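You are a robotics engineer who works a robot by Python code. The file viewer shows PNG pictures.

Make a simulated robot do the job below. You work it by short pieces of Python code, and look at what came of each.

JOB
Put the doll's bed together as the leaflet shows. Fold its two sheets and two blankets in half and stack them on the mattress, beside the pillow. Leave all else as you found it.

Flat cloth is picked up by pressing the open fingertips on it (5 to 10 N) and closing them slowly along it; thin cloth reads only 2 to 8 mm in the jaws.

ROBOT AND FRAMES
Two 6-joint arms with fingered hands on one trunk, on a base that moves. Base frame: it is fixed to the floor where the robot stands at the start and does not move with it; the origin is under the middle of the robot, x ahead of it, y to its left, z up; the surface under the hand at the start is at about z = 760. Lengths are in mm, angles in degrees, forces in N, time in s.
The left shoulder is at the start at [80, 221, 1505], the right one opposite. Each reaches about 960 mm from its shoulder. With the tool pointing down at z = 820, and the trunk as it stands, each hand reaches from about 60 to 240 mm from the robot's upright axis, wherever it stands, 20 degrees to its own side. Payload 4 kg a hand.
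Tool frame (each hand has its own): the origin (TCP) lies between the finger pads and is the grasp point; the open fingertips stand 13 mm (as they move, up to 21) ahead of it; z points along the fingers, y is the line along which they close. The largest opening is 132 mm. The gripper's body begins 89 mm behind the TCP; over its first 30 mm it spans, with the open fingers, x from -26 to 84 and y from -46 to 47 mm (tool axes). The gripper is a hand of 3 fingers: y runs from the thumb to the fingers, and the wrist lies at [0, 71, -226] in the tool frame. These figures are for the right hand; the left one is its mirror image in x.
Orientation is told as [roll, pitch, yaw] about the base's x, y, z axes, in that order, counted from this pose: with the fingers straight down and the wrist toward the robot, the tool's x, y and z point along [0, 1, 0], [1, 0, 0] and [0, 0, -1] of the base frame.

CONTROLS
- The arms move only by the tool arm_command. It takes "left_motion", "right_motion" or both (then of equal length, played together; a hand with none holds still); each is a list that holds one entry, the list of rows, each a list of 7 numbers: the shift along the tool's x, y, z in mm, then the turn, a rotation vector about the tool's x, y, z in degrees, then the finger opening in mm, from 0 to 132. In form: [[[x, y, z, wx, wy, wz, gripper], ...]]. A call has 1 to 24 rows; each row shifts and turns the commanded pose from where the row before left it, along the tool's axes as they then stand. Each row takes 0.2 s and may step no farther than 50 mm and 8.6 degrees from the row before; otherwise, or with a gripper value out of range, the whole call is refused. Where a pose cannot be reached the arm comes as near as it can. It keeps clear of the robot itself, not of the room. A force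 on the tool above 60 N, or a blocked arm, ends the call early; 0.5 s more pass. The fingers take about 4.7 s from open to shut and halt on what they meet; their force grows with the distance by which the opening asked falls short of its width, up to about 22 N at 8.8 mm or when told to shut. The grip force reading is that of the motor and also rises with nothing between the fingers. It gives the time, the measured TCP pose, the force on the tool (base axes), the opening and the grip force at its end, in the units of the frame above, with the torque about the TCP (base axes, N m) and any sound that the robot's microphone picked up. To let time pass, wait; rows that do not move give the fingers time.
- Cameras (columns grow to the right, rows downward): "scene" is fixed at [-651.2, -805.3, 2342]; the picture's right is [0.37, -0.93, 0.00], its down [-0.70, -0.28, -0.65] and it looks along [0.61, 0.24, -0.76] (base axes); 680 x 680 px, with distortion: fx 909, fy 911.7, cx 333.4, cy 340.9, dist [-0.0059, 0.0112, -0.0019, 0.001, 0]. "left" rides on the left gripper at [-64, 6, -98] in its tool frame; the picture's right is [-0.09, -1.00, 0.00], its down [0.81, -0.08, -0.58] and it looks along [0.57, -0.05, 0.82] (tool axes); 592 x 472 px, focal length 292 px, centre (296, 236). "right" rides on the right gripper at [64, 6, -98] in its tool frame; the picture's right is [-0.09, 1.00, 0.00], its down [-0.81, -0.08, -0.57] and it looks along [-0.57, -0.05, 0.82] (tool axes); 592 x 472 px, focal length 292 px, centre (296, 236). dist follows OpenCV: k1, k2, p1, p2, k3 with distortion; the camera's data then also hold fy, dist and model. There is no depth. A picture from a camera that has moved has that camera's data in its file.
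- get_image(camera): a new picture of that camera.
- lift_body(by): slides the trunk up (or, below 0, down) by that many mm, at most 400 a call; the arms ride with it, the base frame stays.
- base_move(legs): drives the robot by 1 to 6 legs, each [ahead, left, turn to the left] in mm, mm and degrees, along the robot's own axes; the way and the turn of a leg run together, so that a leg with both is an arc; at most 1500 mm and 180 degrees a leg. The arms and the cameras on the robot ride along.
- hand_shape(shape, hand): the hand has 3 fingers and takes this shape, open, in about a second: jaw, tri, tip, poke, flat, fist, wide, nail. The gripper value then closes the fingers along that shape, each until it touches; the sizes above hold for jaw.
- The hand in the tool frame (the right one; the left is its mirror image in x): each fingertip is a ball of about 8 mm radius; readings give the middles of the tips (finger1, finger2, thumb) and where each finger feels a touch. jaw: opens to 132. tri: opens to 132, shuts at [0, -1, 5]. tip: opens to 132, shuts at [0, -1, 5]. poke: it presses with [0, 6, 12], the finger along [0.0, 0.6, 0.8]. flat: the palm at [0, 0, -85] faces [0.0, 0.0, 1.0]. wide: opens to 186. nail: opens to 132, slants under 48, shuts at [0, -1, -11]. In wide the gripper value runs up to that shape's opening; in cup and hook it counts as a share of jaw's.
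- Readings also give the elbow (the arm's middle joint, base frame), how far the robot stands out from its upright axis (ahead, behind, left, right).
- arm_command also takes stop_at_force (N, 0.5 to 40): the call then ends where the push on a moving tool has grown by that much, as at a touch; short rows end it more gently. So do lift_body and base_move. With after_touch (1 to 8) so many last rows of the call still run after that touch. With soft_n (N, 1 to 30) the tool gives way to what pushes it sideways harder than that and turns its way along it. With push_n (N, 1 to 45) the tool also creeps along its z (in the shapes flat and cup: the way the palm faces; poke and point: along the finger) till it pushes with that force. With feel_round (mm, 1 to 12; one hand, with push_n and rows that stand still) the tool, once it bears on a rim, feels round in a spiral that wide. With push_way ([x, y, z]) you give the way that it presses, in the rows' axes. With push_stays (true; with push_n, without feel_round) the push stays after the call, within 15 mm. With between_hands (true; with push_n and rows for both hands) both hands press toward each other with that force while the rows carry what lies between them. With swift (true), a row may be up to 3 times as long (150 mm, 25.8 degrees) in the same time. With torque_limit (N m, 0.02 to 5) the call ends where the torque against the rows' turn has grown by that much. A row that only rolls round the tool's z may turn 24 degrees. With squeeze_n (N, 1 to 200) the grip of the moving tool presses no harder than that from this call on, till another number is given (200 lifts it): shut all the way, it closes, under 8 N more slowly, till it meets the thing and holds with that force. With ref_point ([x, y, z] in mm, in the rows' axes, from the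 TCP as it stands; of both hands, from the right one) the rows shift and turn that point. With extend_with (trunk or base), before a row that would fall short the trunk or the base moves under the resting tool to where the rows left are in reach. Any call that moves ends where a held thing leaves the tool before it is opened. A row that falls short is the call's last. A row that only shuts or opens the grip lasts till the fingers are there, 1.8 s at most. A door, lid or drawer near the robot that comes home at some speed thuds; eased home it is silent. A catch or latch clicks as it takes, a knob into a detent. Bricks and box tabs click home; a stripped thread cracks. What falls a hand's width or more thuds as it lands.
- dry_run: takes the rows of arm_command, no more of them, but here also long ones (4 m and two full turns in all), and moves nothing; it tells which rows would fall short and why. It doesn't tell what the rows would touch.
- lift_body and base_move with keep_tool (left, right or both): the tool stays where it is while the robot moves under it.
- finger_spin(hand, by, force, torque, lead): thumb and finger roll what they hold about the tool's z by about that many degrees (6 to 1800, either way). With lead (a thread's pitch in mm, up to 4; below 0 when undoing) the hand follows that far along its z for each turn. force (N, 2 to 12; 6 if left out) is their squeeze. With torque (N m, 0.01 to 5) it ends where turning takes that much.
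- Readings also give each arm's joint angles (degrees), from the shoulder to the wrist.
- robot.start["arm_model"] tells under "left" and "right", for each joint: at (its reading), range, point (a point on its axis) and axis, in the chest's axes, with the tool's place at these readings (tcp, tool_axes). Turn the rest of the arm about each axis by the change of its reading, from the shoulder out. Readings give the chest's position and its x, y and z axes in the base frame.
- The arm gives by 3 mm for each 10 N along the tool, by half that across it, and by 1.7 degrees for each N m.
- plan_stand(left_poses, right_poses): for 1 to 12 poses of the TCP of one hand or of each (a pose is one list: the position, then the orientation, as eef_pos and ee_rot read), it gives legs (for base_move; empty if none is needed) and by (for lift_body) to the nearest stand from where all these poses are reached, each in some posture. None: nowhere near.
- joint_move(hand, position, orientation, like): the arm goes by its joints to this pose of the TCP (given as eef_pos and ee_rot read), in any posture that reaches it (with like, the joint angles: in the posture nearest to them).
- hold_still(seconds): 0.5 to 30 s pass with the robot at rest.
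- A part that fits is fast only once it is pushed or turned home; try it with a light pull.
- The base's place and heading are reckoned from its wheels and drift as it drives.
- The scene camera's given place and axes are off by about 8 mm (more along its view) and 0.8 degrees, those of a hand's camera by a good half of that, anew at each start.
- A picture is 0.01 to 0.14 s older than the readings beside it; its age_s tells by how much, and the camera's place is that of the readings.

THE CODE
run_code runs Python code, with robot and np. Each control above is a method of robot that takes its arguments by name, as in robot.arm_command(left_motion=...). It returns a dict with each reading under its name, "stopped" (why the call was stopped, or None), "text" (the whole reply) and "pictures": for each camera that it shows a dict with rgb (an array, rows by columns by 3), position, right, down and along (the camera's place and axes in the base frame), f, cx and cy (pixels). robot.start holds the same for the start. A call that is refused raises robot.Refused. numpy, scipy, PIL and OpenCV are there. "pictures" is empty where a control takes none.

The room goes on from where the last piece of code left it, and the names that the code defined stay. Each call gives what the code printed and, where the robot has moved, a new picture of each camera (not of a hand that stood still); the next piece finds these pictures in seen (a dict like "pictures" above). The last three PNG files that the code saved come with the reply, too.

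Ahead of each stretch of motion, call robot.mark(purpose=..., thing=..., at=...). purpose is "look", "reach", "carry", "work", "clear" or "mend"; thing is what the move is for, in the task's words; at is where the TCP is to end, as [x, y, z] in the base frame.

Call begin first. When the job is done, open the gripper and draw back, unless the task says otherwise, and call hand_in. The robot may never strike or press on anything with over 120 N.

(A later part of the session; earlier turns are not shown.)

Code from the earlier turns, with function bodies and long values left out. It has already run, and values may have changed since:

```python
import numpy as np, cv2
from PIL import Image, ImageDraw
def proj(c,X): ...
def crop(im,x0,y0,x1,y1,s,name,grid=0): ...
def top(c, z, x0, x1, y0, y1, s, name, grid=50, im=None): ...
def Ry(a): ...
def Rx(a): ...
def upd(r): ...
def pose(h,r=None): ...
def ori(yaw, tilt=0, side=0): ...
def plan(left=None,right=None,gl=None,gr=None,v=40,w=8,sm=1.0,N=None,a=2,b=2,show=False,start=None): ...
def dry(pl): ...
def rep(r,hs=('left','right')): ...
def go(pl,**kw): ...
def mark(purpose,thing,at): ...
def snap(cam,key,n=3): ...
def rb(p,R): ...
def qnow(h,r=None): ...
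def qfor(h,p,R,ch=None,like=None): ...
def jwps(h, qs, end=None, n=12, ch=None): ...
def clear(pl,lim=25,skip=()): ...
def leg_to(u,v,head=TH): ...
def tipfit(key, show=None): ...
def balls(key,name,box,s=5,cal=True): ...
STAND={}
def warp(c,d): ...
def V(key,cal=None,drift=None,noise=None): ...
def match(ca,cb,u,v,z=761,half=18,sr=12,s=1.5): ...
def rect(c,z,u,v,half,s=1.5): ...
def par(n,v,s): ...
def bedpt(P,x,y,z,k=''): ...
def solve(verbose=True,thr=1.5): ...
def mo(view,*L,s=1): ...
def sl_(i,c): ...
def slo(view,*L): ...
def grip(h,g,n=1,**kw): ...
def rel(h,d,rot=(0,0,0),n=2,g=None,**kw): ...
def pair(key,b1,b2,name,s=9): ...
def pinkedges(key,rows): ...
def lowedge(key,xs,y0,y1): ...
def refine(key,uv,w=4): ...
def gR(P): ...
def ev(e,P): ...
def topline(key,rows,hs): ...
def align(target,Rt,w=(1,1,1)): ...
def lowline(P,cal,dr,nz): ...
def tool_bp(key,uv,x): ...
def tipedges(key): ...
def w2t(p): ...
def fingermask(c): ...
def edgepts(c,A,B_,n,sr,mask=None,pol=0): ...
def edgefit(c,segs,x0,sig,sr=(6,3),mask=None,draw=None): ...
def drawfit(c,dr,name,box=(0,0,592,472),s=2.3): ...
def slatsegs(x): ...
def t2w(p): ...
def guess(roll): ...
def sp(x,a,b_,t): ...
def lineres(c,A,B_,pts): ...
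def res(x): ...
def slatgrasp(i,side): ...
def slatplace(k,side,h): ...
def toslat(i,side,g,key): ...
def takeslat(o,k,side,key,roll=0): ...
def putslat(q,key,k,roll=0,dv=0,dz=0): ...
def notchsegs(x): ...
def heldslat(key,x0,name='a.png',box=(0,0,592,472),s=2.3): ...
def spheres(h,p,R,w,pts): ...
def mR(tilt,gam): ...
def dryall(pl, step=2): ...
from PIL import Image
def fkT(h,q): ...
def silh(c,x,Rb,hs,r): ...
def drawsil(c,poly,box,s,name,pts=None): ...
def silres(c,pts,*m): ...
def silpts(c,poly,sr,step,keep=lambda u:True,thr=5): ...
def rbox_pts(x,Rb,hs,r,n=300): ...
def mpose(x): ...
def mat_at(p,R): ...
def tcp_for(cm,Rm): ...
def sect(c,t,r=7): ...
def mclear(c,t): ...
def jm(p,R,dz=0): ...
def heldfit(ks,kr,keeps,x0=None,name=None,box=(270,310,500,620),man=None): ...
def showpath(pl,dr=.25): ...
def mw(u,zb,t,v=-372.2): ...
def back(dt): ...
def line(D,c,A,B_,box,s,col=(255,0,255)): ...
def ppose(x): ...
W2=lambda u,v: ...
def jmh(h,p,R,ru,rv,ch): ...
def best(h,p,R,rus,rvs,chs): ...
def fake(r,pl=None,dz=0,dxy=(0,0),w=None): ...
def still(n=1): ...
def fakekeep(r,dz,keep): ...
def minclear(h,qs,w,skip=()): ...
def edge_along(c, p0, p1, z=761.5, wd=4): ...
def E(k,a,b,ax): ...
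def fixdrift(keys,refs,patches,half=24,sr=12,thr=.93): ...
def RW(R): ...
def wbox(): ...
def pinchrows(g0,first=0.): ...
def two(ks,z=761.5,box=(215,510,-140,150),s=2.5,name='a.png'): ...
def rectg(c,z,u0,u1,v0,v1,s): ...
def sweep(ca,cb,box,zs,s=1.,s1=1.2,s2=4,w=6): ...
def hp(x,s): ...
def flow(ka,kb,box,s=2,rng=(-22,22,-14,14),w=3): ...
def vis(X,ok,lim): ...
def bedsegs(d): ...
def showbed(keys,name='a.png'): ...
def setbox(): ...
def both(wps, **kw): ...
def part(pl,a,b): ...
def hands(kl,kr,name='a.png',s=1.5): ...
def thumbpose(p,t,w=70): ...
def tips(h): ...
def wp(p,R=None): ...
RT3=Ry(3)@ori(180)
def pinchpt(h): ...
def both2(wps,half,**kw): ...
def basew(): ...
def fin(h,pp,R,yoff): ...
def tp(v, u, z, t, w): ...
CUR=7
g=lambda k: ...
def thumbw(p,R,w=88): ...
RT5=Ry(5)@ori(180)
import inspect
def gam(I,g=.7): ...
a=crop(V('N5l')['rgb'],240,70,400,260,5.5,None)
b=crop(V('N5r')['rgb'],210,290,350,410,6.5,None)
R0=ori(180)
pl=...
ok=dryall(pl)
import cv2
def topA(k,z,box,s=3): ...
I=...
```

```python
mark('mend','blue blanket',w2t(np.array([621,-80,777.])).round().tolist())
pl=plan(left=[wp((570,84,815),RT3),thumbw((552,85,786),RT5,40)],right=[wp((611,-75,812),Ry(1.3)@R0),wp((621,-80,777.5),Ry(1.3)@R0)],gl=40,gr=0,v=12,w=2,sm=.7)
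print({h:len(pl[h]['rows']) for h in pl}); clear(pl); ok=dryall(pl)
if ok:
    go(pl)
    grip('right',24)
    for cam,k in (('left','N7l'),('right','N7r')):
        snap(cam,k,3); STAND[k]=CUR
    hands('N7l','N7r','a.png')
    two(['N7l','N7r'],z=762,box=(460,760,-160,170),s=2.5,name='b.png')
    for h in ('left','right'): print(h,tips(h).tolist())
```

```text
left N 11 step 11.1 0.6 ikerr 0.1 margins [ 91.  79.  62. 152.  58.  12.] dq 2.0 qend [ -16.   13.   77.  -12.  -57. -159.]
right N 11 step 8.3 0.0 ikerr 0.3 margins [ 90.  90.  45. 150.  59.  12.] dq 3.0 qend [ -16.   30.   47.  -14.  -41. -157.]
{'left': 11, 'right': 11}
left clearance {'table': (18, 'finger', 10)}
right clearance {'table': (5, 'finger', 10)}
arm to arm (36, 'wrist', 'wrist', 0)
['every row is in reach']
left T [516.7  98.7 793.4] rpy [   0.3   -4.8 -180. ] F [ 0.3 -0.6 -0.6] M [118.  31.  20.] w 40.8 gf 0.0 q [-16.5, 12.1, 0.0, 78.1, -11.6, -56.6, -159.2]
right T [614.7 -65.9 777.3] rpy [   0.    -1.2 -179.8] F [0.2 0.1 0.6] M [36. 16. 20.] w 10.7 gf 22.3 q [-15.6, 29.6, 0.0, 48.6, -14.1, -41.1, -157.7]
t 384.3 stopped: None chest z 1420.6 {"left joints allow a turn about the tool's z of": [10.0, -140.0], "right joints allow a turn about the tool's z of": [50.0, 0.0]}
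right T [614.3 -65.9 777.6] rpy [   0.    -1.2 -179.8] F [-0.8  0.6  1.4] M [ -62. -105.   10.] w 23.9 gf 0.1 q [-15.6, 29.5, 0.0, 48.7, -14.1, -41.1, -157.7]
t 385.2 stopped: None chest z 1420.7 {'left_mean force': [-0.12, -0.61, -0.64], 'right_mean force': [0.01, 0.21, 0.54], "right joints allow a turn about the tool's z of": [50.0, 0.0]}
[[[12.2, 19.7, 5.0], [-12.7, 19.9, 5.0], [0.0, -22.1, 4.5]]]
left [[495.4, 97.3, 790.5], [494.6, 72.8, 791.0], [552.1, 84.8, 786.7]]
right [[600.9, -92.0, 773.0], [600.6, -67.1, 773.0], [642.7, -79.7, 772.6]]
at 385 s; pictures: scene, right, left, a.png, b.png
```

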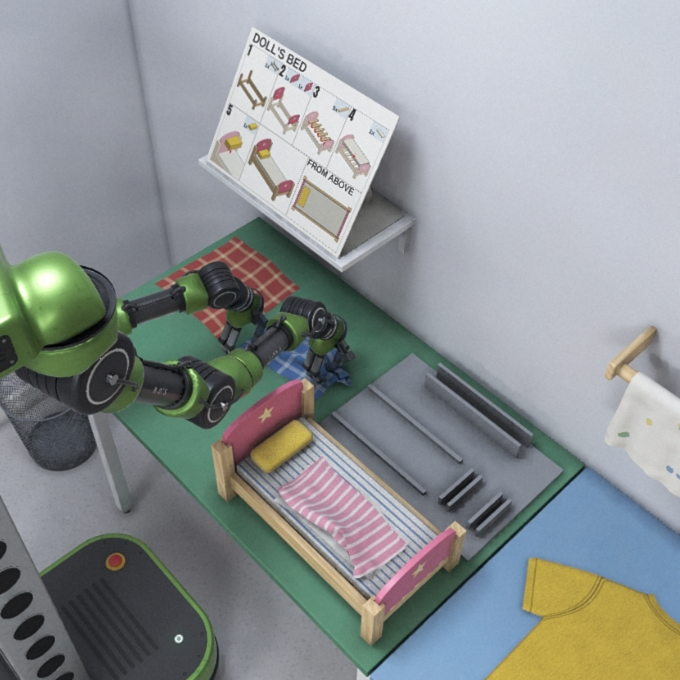

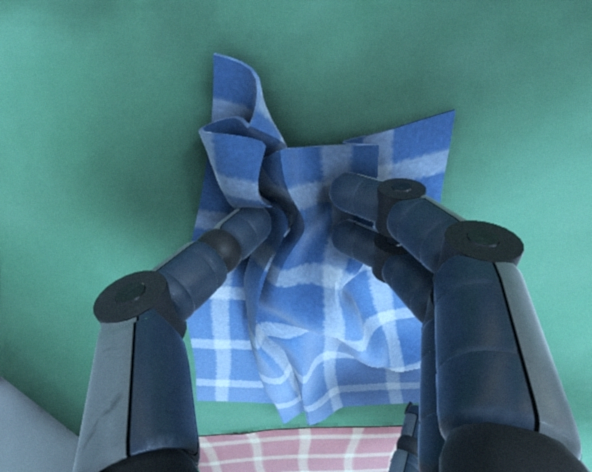

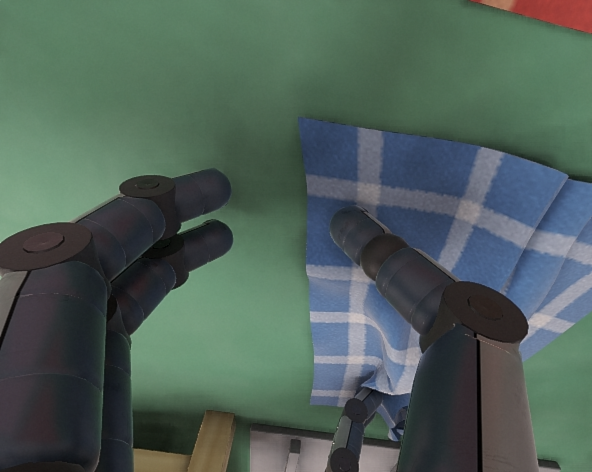

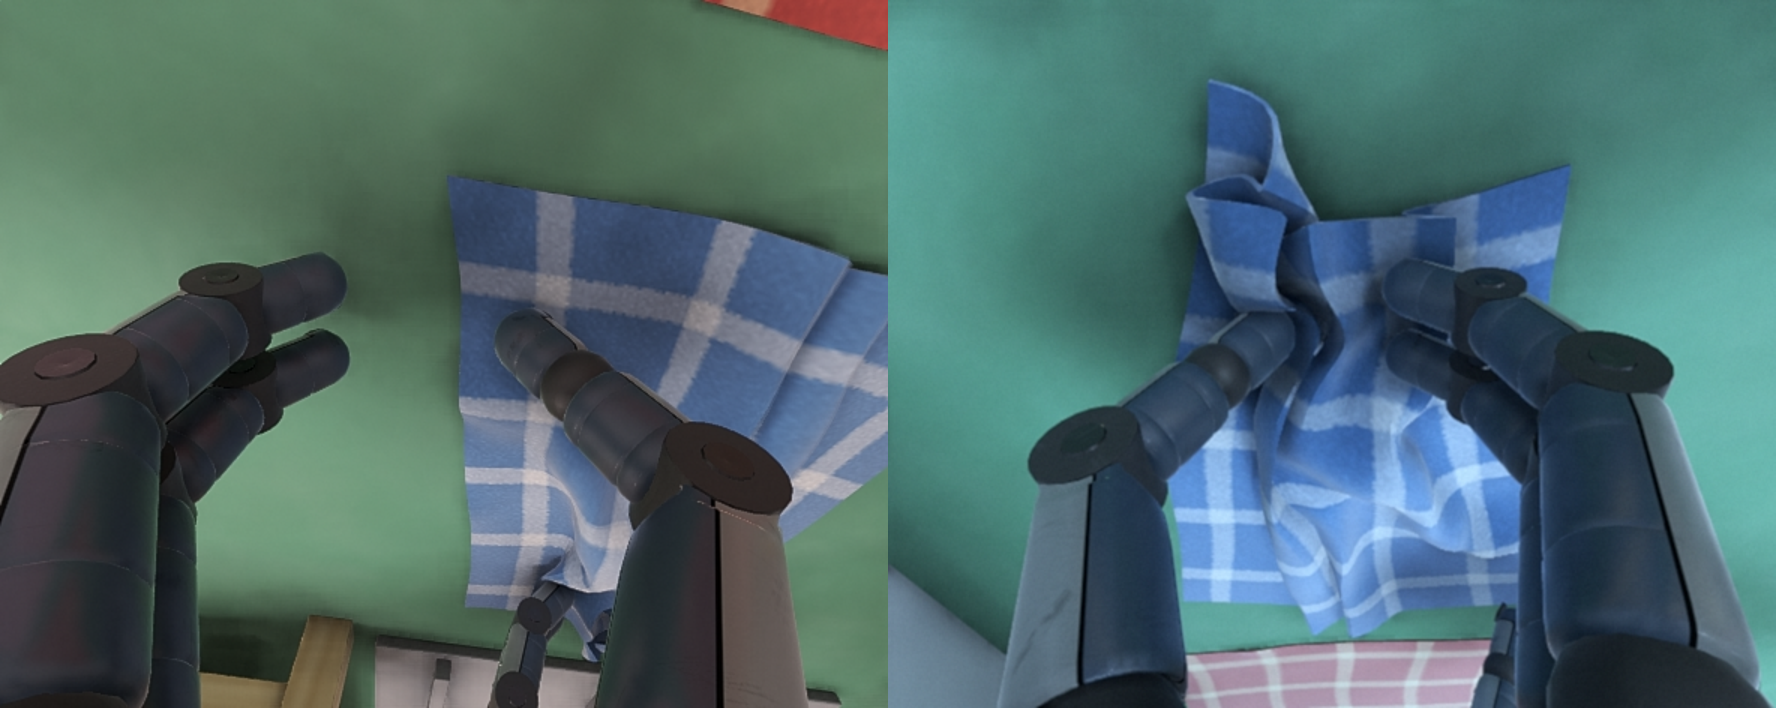

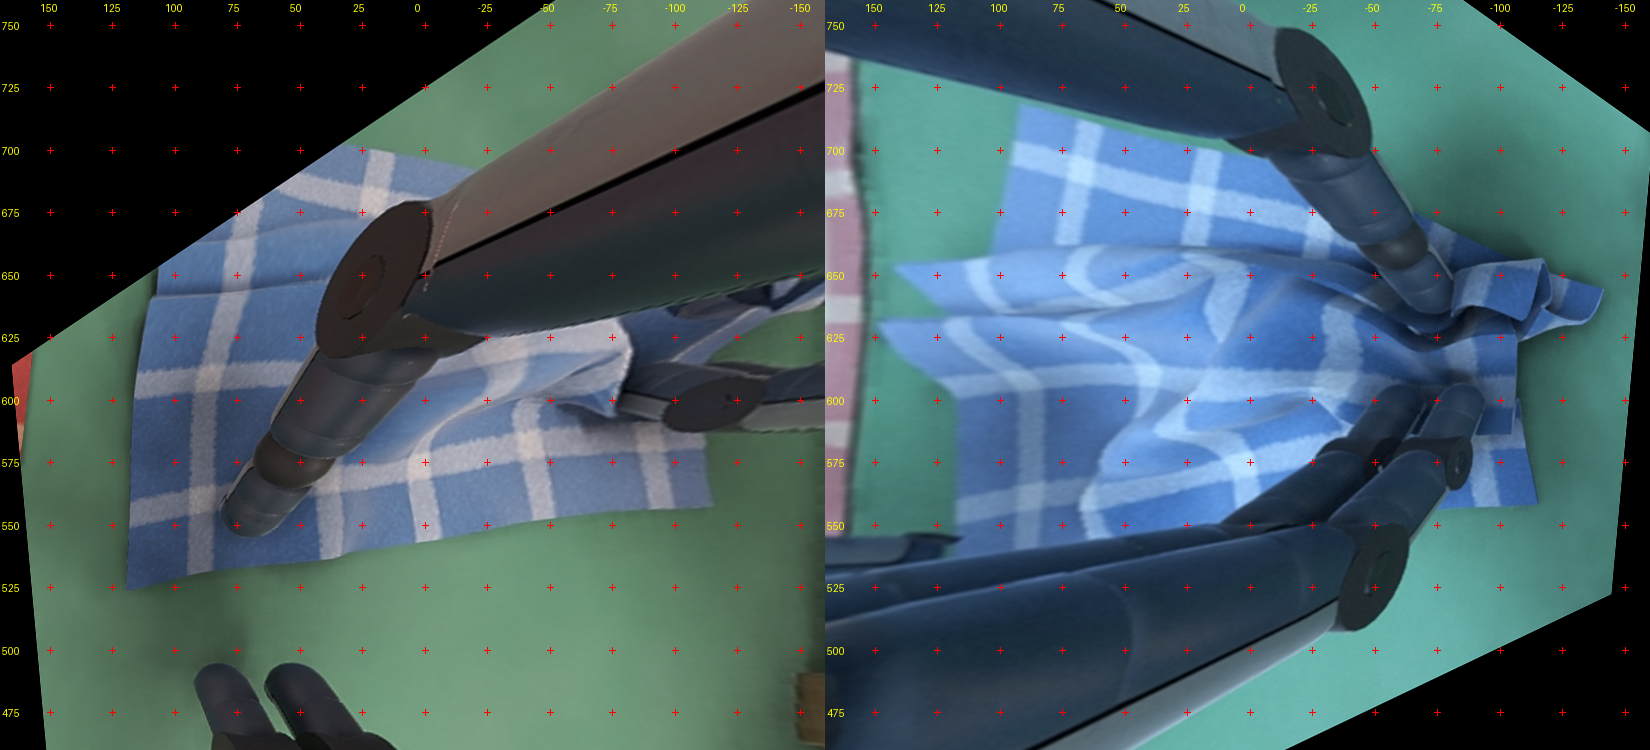

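```python
mark('mend','blue blanket',w2t(np.array([632,-72,815.])).round().tolist())
pl=plan(right=[wp((620,-79,798),Ry(1.3)@R0),wp((630,-73,818),RT5)],gr=24,v=10,w=2,sm=.7)
print({h:len(pl[h]['rows']) for h in pl}); clear(pl); ok=dryall(pl)
if ok:
    go(pl)
    for cam,k in (('left','N8l'),('right','N8r'),('scene','N8s')):
        snap(cam,k,3); STAND[k]=CUR
    hands('N8l','N8r','a.png')
    top(V('N8r'),762,520,740,-170,130,5,'b.png',grid=25)
    crop(V('N8s')['rgb'],225,315,375,405,9,'c.png')
    for h in ('left','right'): print(h,tips(h).tolist())
```

```text
right N 7 step 8.6 1.3 ikerr 0.2 margins [ 91.  91.  46. 150.  66.  12.] dq 2.0 qend [ -16.   33.   49.  -11.  -49. -160.]
{'right': 7}
right clearance {'table': (7, 'finger', 0), 'shelf': (11, 'wrist', 6), 'leaf1': (24, 'wrist', 6)}
arm to arm (69, 'wrist', 'forearm', 3)
['every row is in reach']
right T [624.1 -59.1 817.3] rpy [   0.    -5.  -179.9] F [-0.6 -0.7 -0.6] M [ 112. -103.  -10.] w 23.7 gf 0.0 q [-15.7, 32.7, 0.0, 50.9, -11.2, -50.0, -160.5]
t 387.1 stopped: None chest z 1420.6 {"right joints allow a turn about the tool's z of": [50.0, 0.0]}
left [[495.7, 97.3, 790.4], [494.9, 72.8, 790.9], [552.4, 84.8, 786.6]]
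right [[610.4, -85.3, 814.0], [610.2, -60.4, 814.1], [651.8, -73.0, 812.0]]
at 387 s; pictures: scene, right, a.png, b.png, c.png
```

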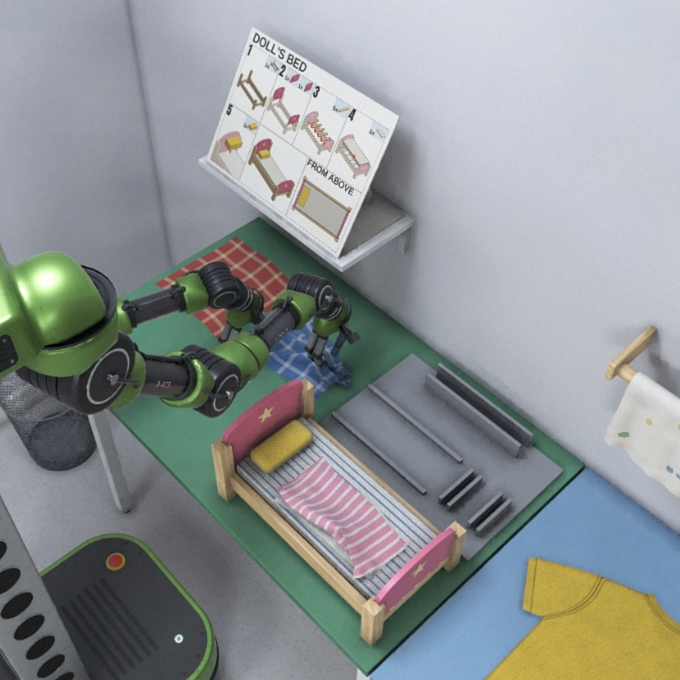

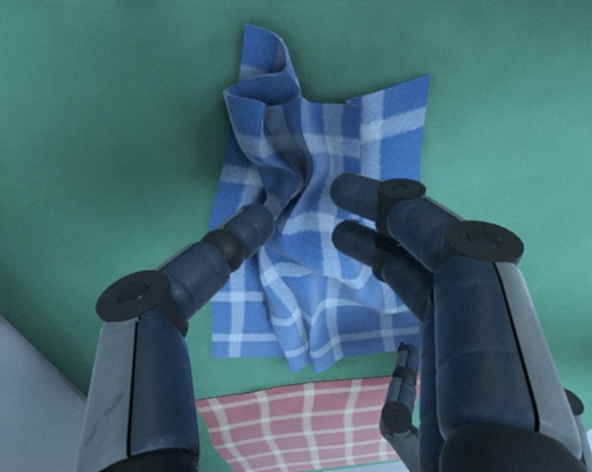

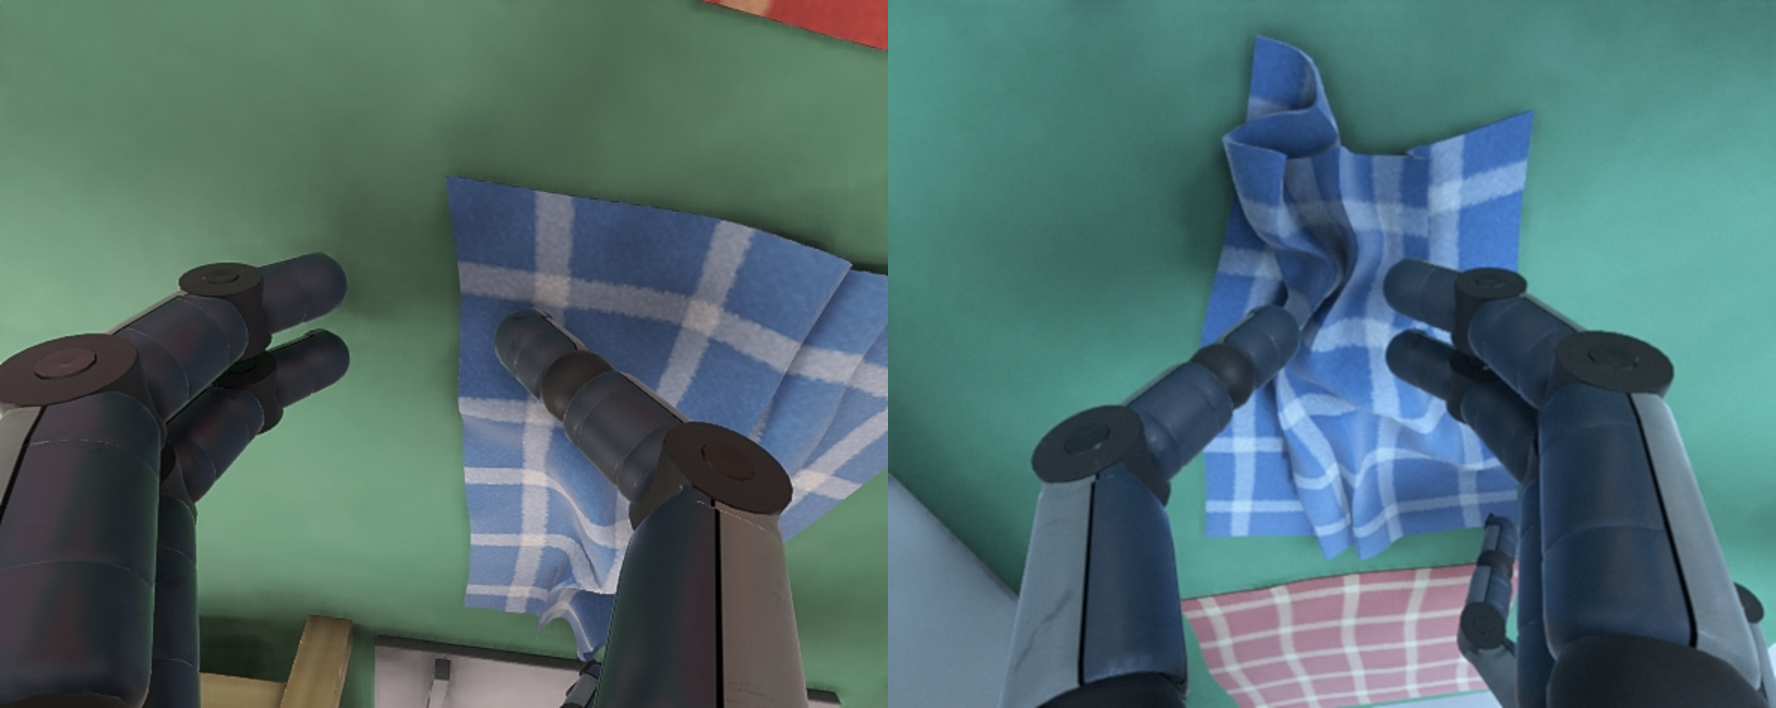

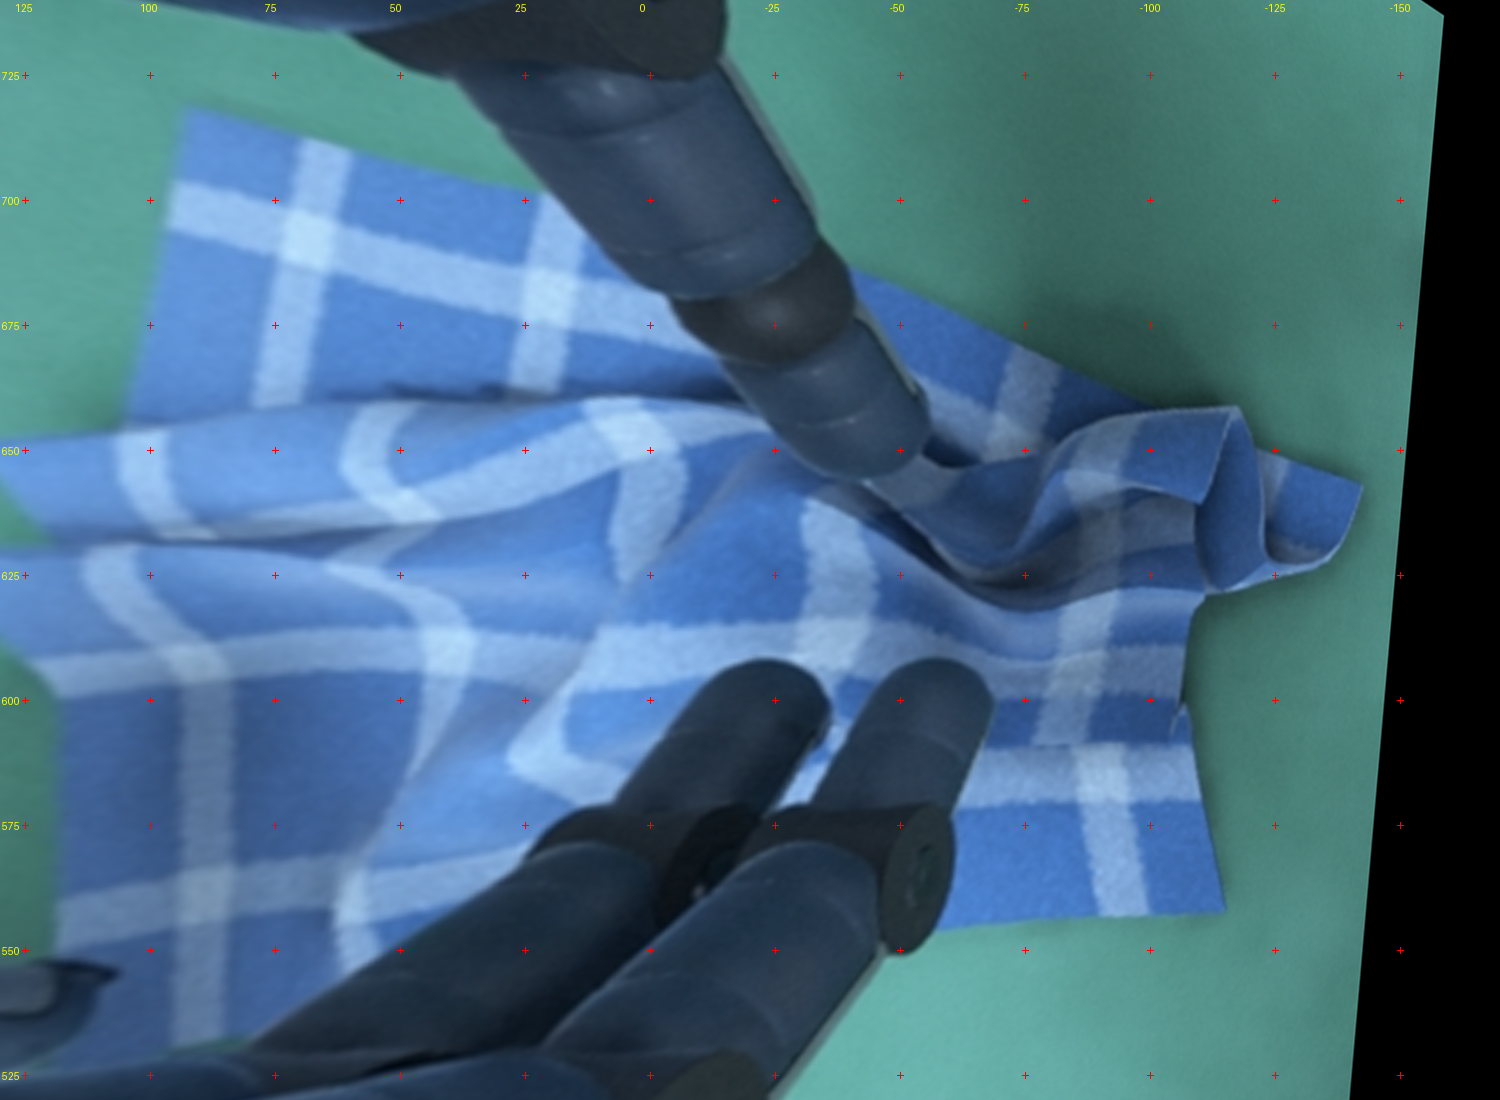

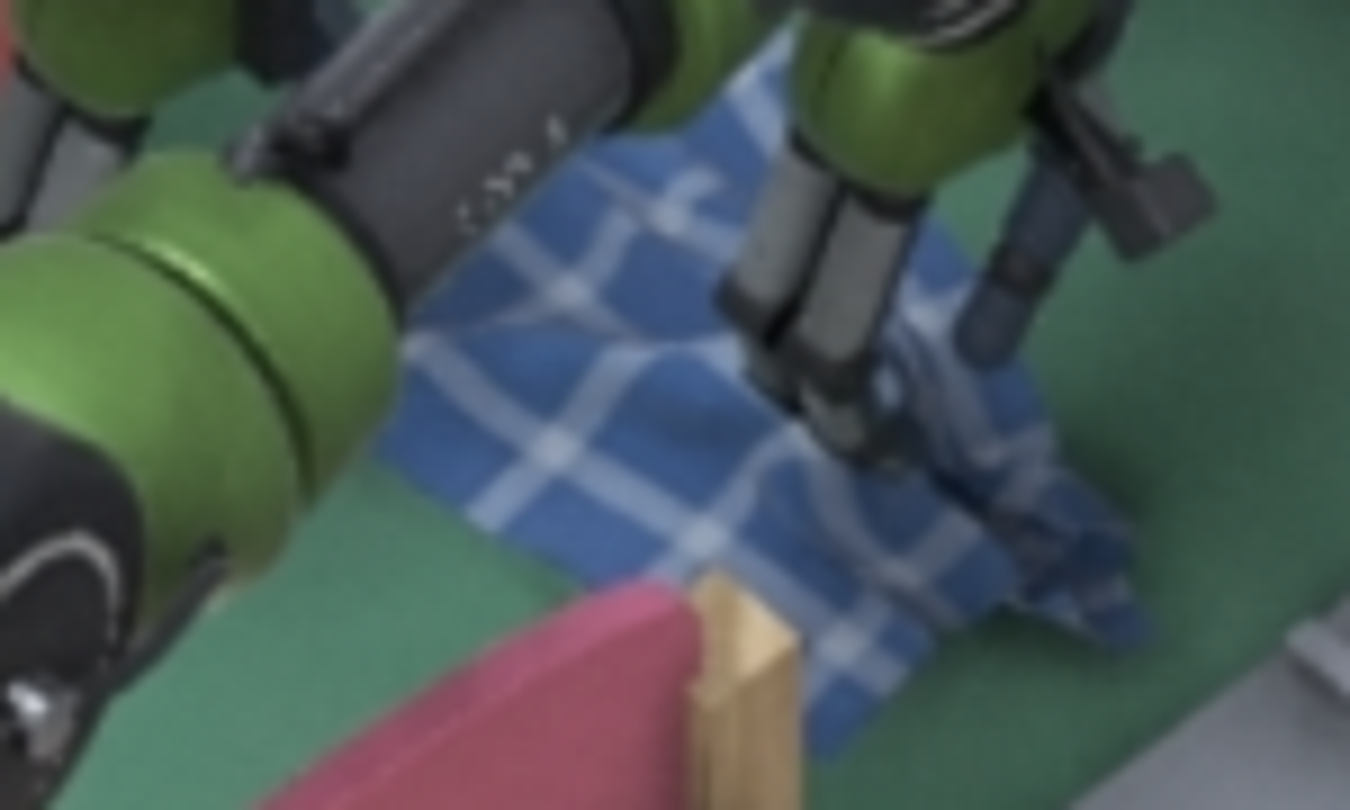

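```python
for w_,t_ in ((40,4),(60,4),(80,3.5)):
    Rr=Ry(t_)@R0
    pl=plan(right=[thumbw((662,-65,790),Rr,w_),thumbw((664,-64,771),Rr,w_),thumbw((713,-58,770),Rr,w_)],gr=w_,v=10,w=2,sm=.5)
    clear(pl)
```

```text
right N 12 step 9.1 0.4 ikerr 33.4 margins [ 91.  74.  11. 146.  66.  12.] dq 14.0 qend [ -16.   44.   27.  -11.  -36. -160.]
right clearance {'table': (2, 'finger', 8), 'shelf': (3, 'wrist', 11), 'leaf1': (19, 'wrist', 11)}
arm to arm (60, 'wrist', 'forearm', 4)
right N 12 step 9.1 0.4 ikerr 43.3 margins [ 90.  66.   0. 140.  66.  12.] dq 12.0 qend [ -16.   55.    2.  -18.  -23. -151.]
right clearance {'table': (2, 'finger', 8), 'shelf': (-30, 'wrist', 9), 'leaf1': (-15, 'wrist', 9)}
arm to arm (58, 'wrist', 'forearm', 5)
right N 12 step 9.6 0.5 ikerr 15.3 margins [ 90.  64.   0. 141.  66.  12.] dq 22.0 qend [ -16.   60.    2.  -23.  -17. -145.]
right clearance {'table': (2, 'finger', 8), 'shelf': (-40, 'wrist', 11), 'leaf1': (-27, 'wrist', 11)}
arm to arm (55, 'wrist', 'forearm', 5)
at 387 s; pictures: none, as the robot has not moved
```

```python
mark('mend','blue blanket',w2t(np.array([472,-39,777.])).round().tolist())
pl=plan(left=[thumbw((553,86,779),RT5,40),thumbw((553,86,772.5),RT5,40)],right=[thumbw((590,-64,806),RT5,40),thumbw((572,-62,786),RT5,40),thumbw((571,-62,772.5),RT5,40)],gl=40,gr=40,v=13,w=2,sm=.6)
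print({h:len(pl[h]['rows']) for h in pl}); clear(pl); ok=dryall(pl)
def drag(dl,dr,n=10,pre=3,N=5,g=40,dz=1.5):
    kw={}
    prof=np.minimum(1,np.minimum(np.arange(1,n+1),np.arange(n,0,-1))/2.5); prof/=prof.sum()
    for h,d in (('left',dl),('right',dr)):
        if d is None: continue
        d=pose(h)[1].T@(RW(np.eye(3))@np.array([d[0],d[1],0.]))
        rows=([[0,0,dz,0,0,0,g]]+[[0,0,0,0,0,0,g]]*pre if pre else [])+[[*(d*f).round(2).tolist(),0,0,0,g] for f in prof]
        kw[h+'_motion']=[rows]
    r=upd(robot.arm_command(**kw,push_n=N)); rep(r)
    for h in ('left','right'): print(h,tips(h).tolist())
def look2(k,box=(400,730,-160,190),s=2.4):
    for cam in ('left','right'):
        snap(cam,k+cam[0],3); STAND[k+cam[0]]=CUR
    hands(k+'l',k+'r','a.png'); two([k+'l',k+'r'],z=762,box=box,s=s,name='b.png')
if ok:
    go(pl)
    drag((-31,21),(-68,20),n=10,pre=3,N=6)
    look2('N9')
```

```text
left N 11 step 1.6 0.1 ikerr 0.0 margins [ 91.  79.  70. 152.  59.  13.] dq 0.0 qend [ -16.   13.   74.  -12.  -54. -159.]
right N 11 step 12.2 0.0 ikerr 0.3 margins [ 88.  84.  48. 151.  59.  12.] dq 4.0 qend [ -19.   18.   67.  -13.  -52. -156.]
{'left': 11, 'right': 11}
left clearance {'table': (5, 'finger', 10)}
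right clearance {'table': (5, 'finger', 10), 'shelf': (13, 'wrist', 0), 'hboard': (22, 'forearm', 10)}
arm to arm (33, 'wrist', 'wrist', 9)
['every row is in reach']
left T [517.9  99.7 779. ] rpy [  -0.1   -5.3 -180. ] F [ 0.4 -0.2  0.1] M [34. 70. 30.] w 40.8 gf 0.1 q [-16.4, 13.0, 0.0, 74.6, -12.0, -54.5, -158.8]
right T [536.1 -48.  780.4] rpy [   0.    -5.  -179.9] F [-0.5 -0.1 -0.1] M [ 10. -94.  10.] w 39.3 gf 0.1 q [-19.6, 17.9, 0.0, 67.9, -13.4, -52.9, -156.3]
t 389.7 stopped: None chest z 1420.6 {"left joints allow a turn about the tool's z of": [10.0, -120.0], "right joints allow a turn about the tool's z of": [90.0, -10.0]}
left T [487.9 119.7 777. ] rpy [  0.   -4.7 180. ] F [ 2.9 -1.   2.9] M [ 16. -59. -20.] w 40.6 gf 0.1 q [-15.0, 7.1, 0.0, 81.8, -11.0, -55.0, -160.8]
right T [468.  -27.6 776.7] rpy [   0.    -4.7 -180. ] F [ 1.4 -1.4  2.7] M [  58. -128.  -20.] w 40.8 gf 0.1 q [-25.1, 8.4, 0.0, 80.0, -16.6, -56.7, -150.5]
t 393.2 stopped: None chest z 1420.6 {'right_touch': [None, None, [-0.2, -30.0, 14.3]], "left joints allow a turn about the tool's z of": [0.0, -340.0], "right joints allow a turn about the tool's z of": [330.0, -10.0]}
left [[466.8, 118.4, 774.1], [465.9, 93.9, 774.4], [522.2, 105.7, 771.0]]
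right [[445.9, -53.6, 774.7], [446.1, -30.2, 773.7], [502.7, -40.9, 770.1]]
at 393 s; pictures: scene, right, left, a.png, b.png
```

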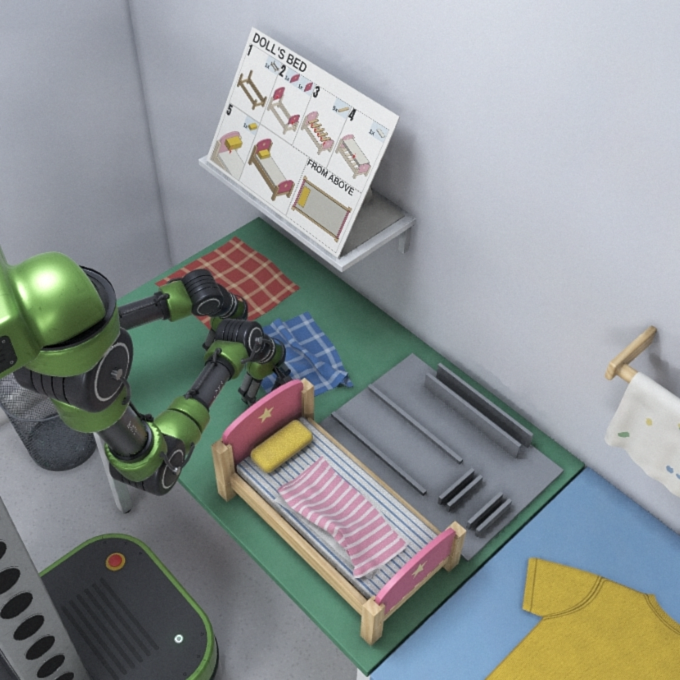

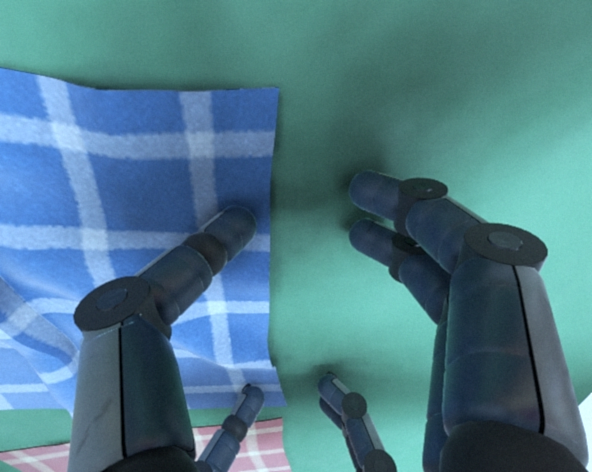

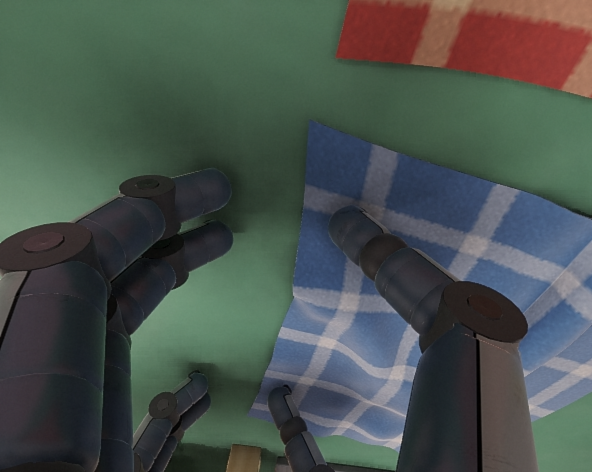

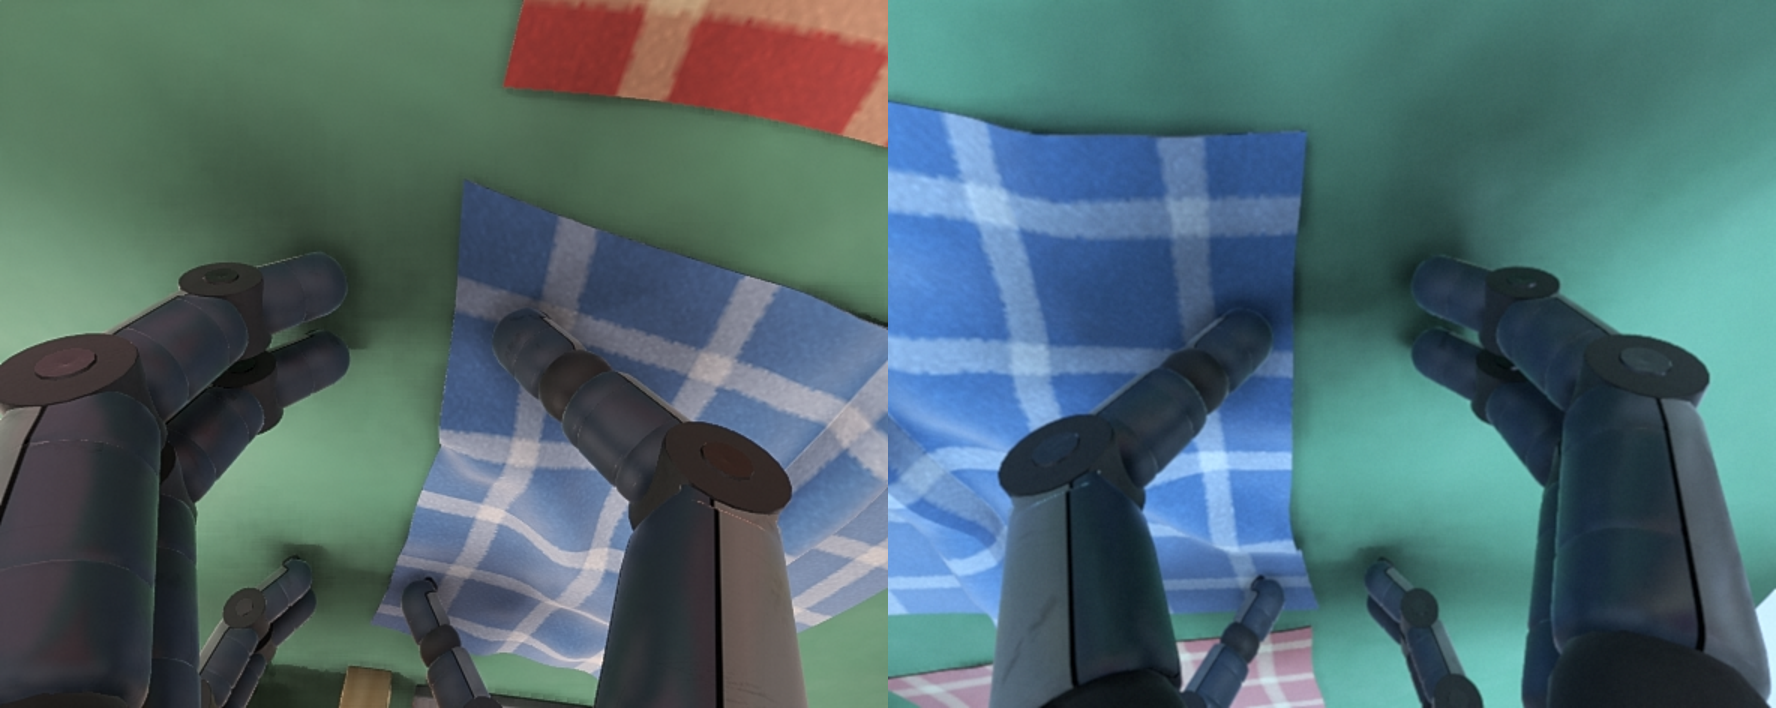

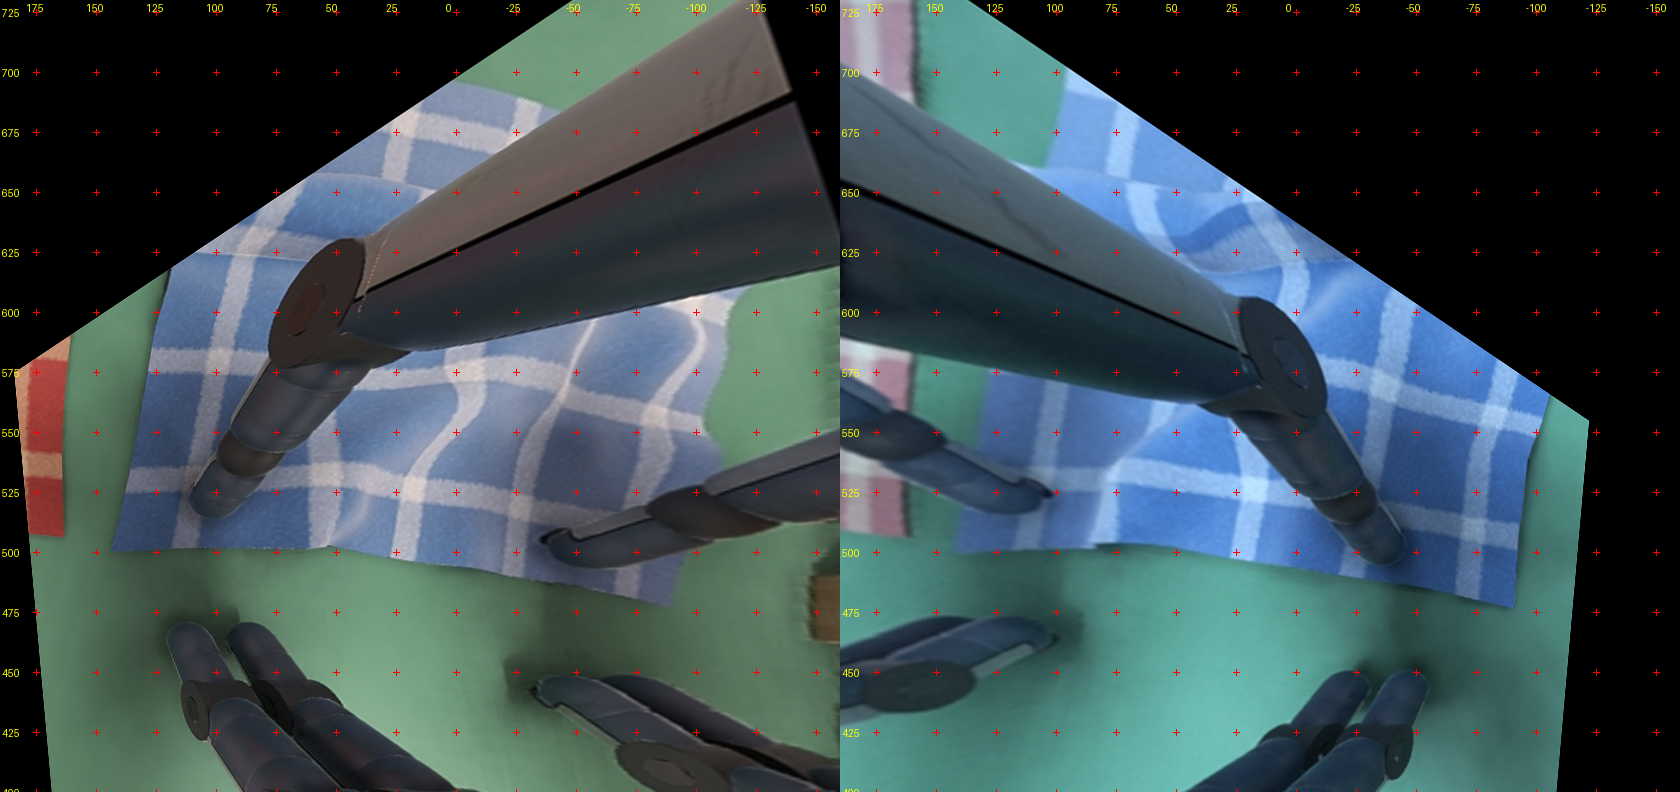

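```python
def rel(h,pts):
    p,R=pose(h); t0=tips(h)[2]
    return [(p+RW(np.eye(3))@np.array([q[0]-t0[0],q[1]-t0[1],0.]),R) for q in pts]
pl=plan(left=rel('left',[(492.5,128),(425,148),(393.3,140)]),right=rel('right',[(439,-22),(375,-5),(353.5,-14.5)]),gl=40,gr=40,v=10.5,w=2,sm=.8)
print({h:len(pl[h]['rows']) for h in pl}); clear(pl)
for a,b in zip(pl['left']['ps'],pl['right']['ps']):
    a=t2w(a[0]); b=t2w(b[0]); print(a.round(1),b.round(1),np.linalg.norm(a-b).round(1))
ok=dryall(pl)
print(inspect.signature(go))
```

```text
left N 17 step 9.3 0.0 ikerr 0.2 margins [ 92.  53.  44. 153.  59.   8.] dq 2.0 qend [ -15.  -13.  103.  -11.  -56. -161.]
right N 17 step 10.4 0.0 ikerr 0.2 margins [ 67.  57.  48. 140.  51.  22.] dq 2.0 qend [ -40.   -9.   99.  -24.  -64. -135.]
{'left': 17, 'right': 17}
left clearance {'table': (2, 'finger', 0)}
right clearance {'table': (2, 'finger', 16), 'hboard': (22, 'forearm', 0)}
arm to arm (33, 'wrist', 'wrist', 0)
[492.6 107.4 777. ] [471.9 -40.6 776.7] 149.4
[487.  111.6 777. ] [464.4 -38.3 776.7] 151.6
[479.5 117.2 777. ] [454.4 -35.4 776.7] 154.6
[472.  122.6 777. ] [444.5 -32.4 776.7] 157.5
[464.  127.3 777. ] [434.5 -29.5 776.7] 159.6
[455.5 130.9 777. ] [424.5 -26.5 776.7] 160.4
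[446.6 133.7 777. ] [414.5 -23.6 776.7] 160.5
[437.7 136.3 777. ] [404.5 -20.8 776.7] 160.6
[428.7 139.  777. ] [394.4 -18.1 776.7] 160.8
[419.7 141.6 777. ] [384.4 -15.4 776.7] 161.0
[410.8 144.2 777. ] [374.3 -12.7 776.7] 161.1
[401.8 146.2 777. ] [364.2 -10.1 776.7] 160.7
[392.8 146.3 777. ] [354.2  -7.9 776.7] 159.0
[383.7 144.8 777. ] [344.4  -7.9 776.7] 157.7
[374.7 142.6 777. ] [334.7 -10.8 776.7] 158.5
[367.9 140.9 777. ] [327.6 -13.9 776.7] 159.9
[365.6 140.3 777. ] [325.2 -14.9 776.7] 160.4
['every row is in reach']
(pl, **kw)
at 393 s; pictures: scene
```

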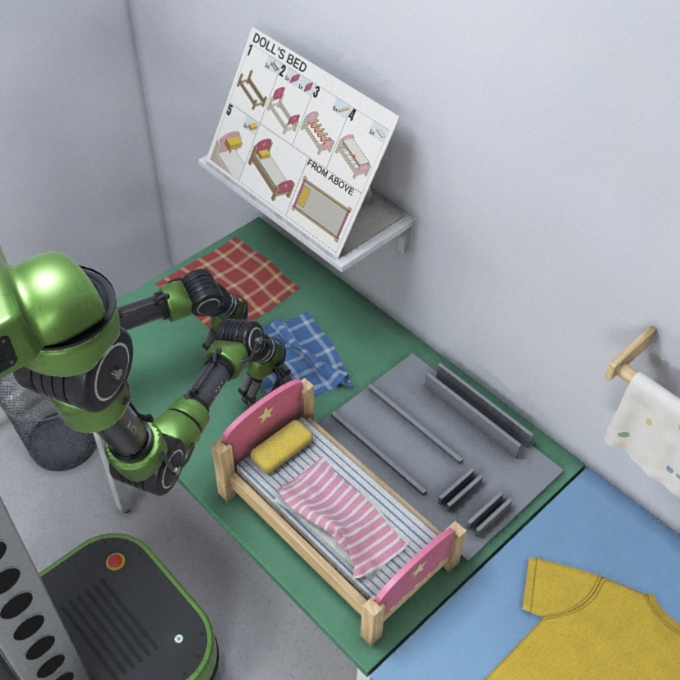

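```python
mark('mend','blue blanket',w2t(np.array([325,-15,777.])).round().tolist())
go(pl,push_n=6)
look2('N10',box=(320,680,-160,200),s=2.3)
snap('scene','N10s',3); STAND['N10s']=CUR
crop(V('N10s')['rgb'],170,290,370,440,7,'c.png')
for h in ('left','right'): print(h,tips(h).tolist())
```

```text
left T [359.1 155.2 777.6] rpy [  -0.1   -4.7 -180. ] F [3.6 1.  6.2] M [  33. -194.   20.] w 41.6 gf 0.0 q [-15.3, -13.3, 0.0, 103.3, -11.2, -56.1, -160.6]
right T [319.3   0.3 776.6] rpy [  -0.1   -4.8 -179.9] F [1.8 0.3 2.1] M [109. -71.  30.] w 39.5 gf 0.0 q [-40.5, -8.8, 0.0, 99.1, -24.2, -63.8, -134.6]
t 397.2 stopped: None chest z 1420.7 {'right_touch': [None, None, [0.4, -30.0, 13.5]], "left joints allow a turn about the tool's z of": [0.0, -100.0], "right joints allow a turn about the tool's z of": [80.0, -20.0]}
left [[338.0, 153.9, 774.7], [337.1, 129.4, 775.0], [395.3, 141.7, 771.2]]
right [[297.3, -25.6, 774.7], [297.4, -2.2, 773.7], [353.5, -13.1, 769.8]]
at 397 s; pictures: scene, right, left, a.png, b.png, c.png
```

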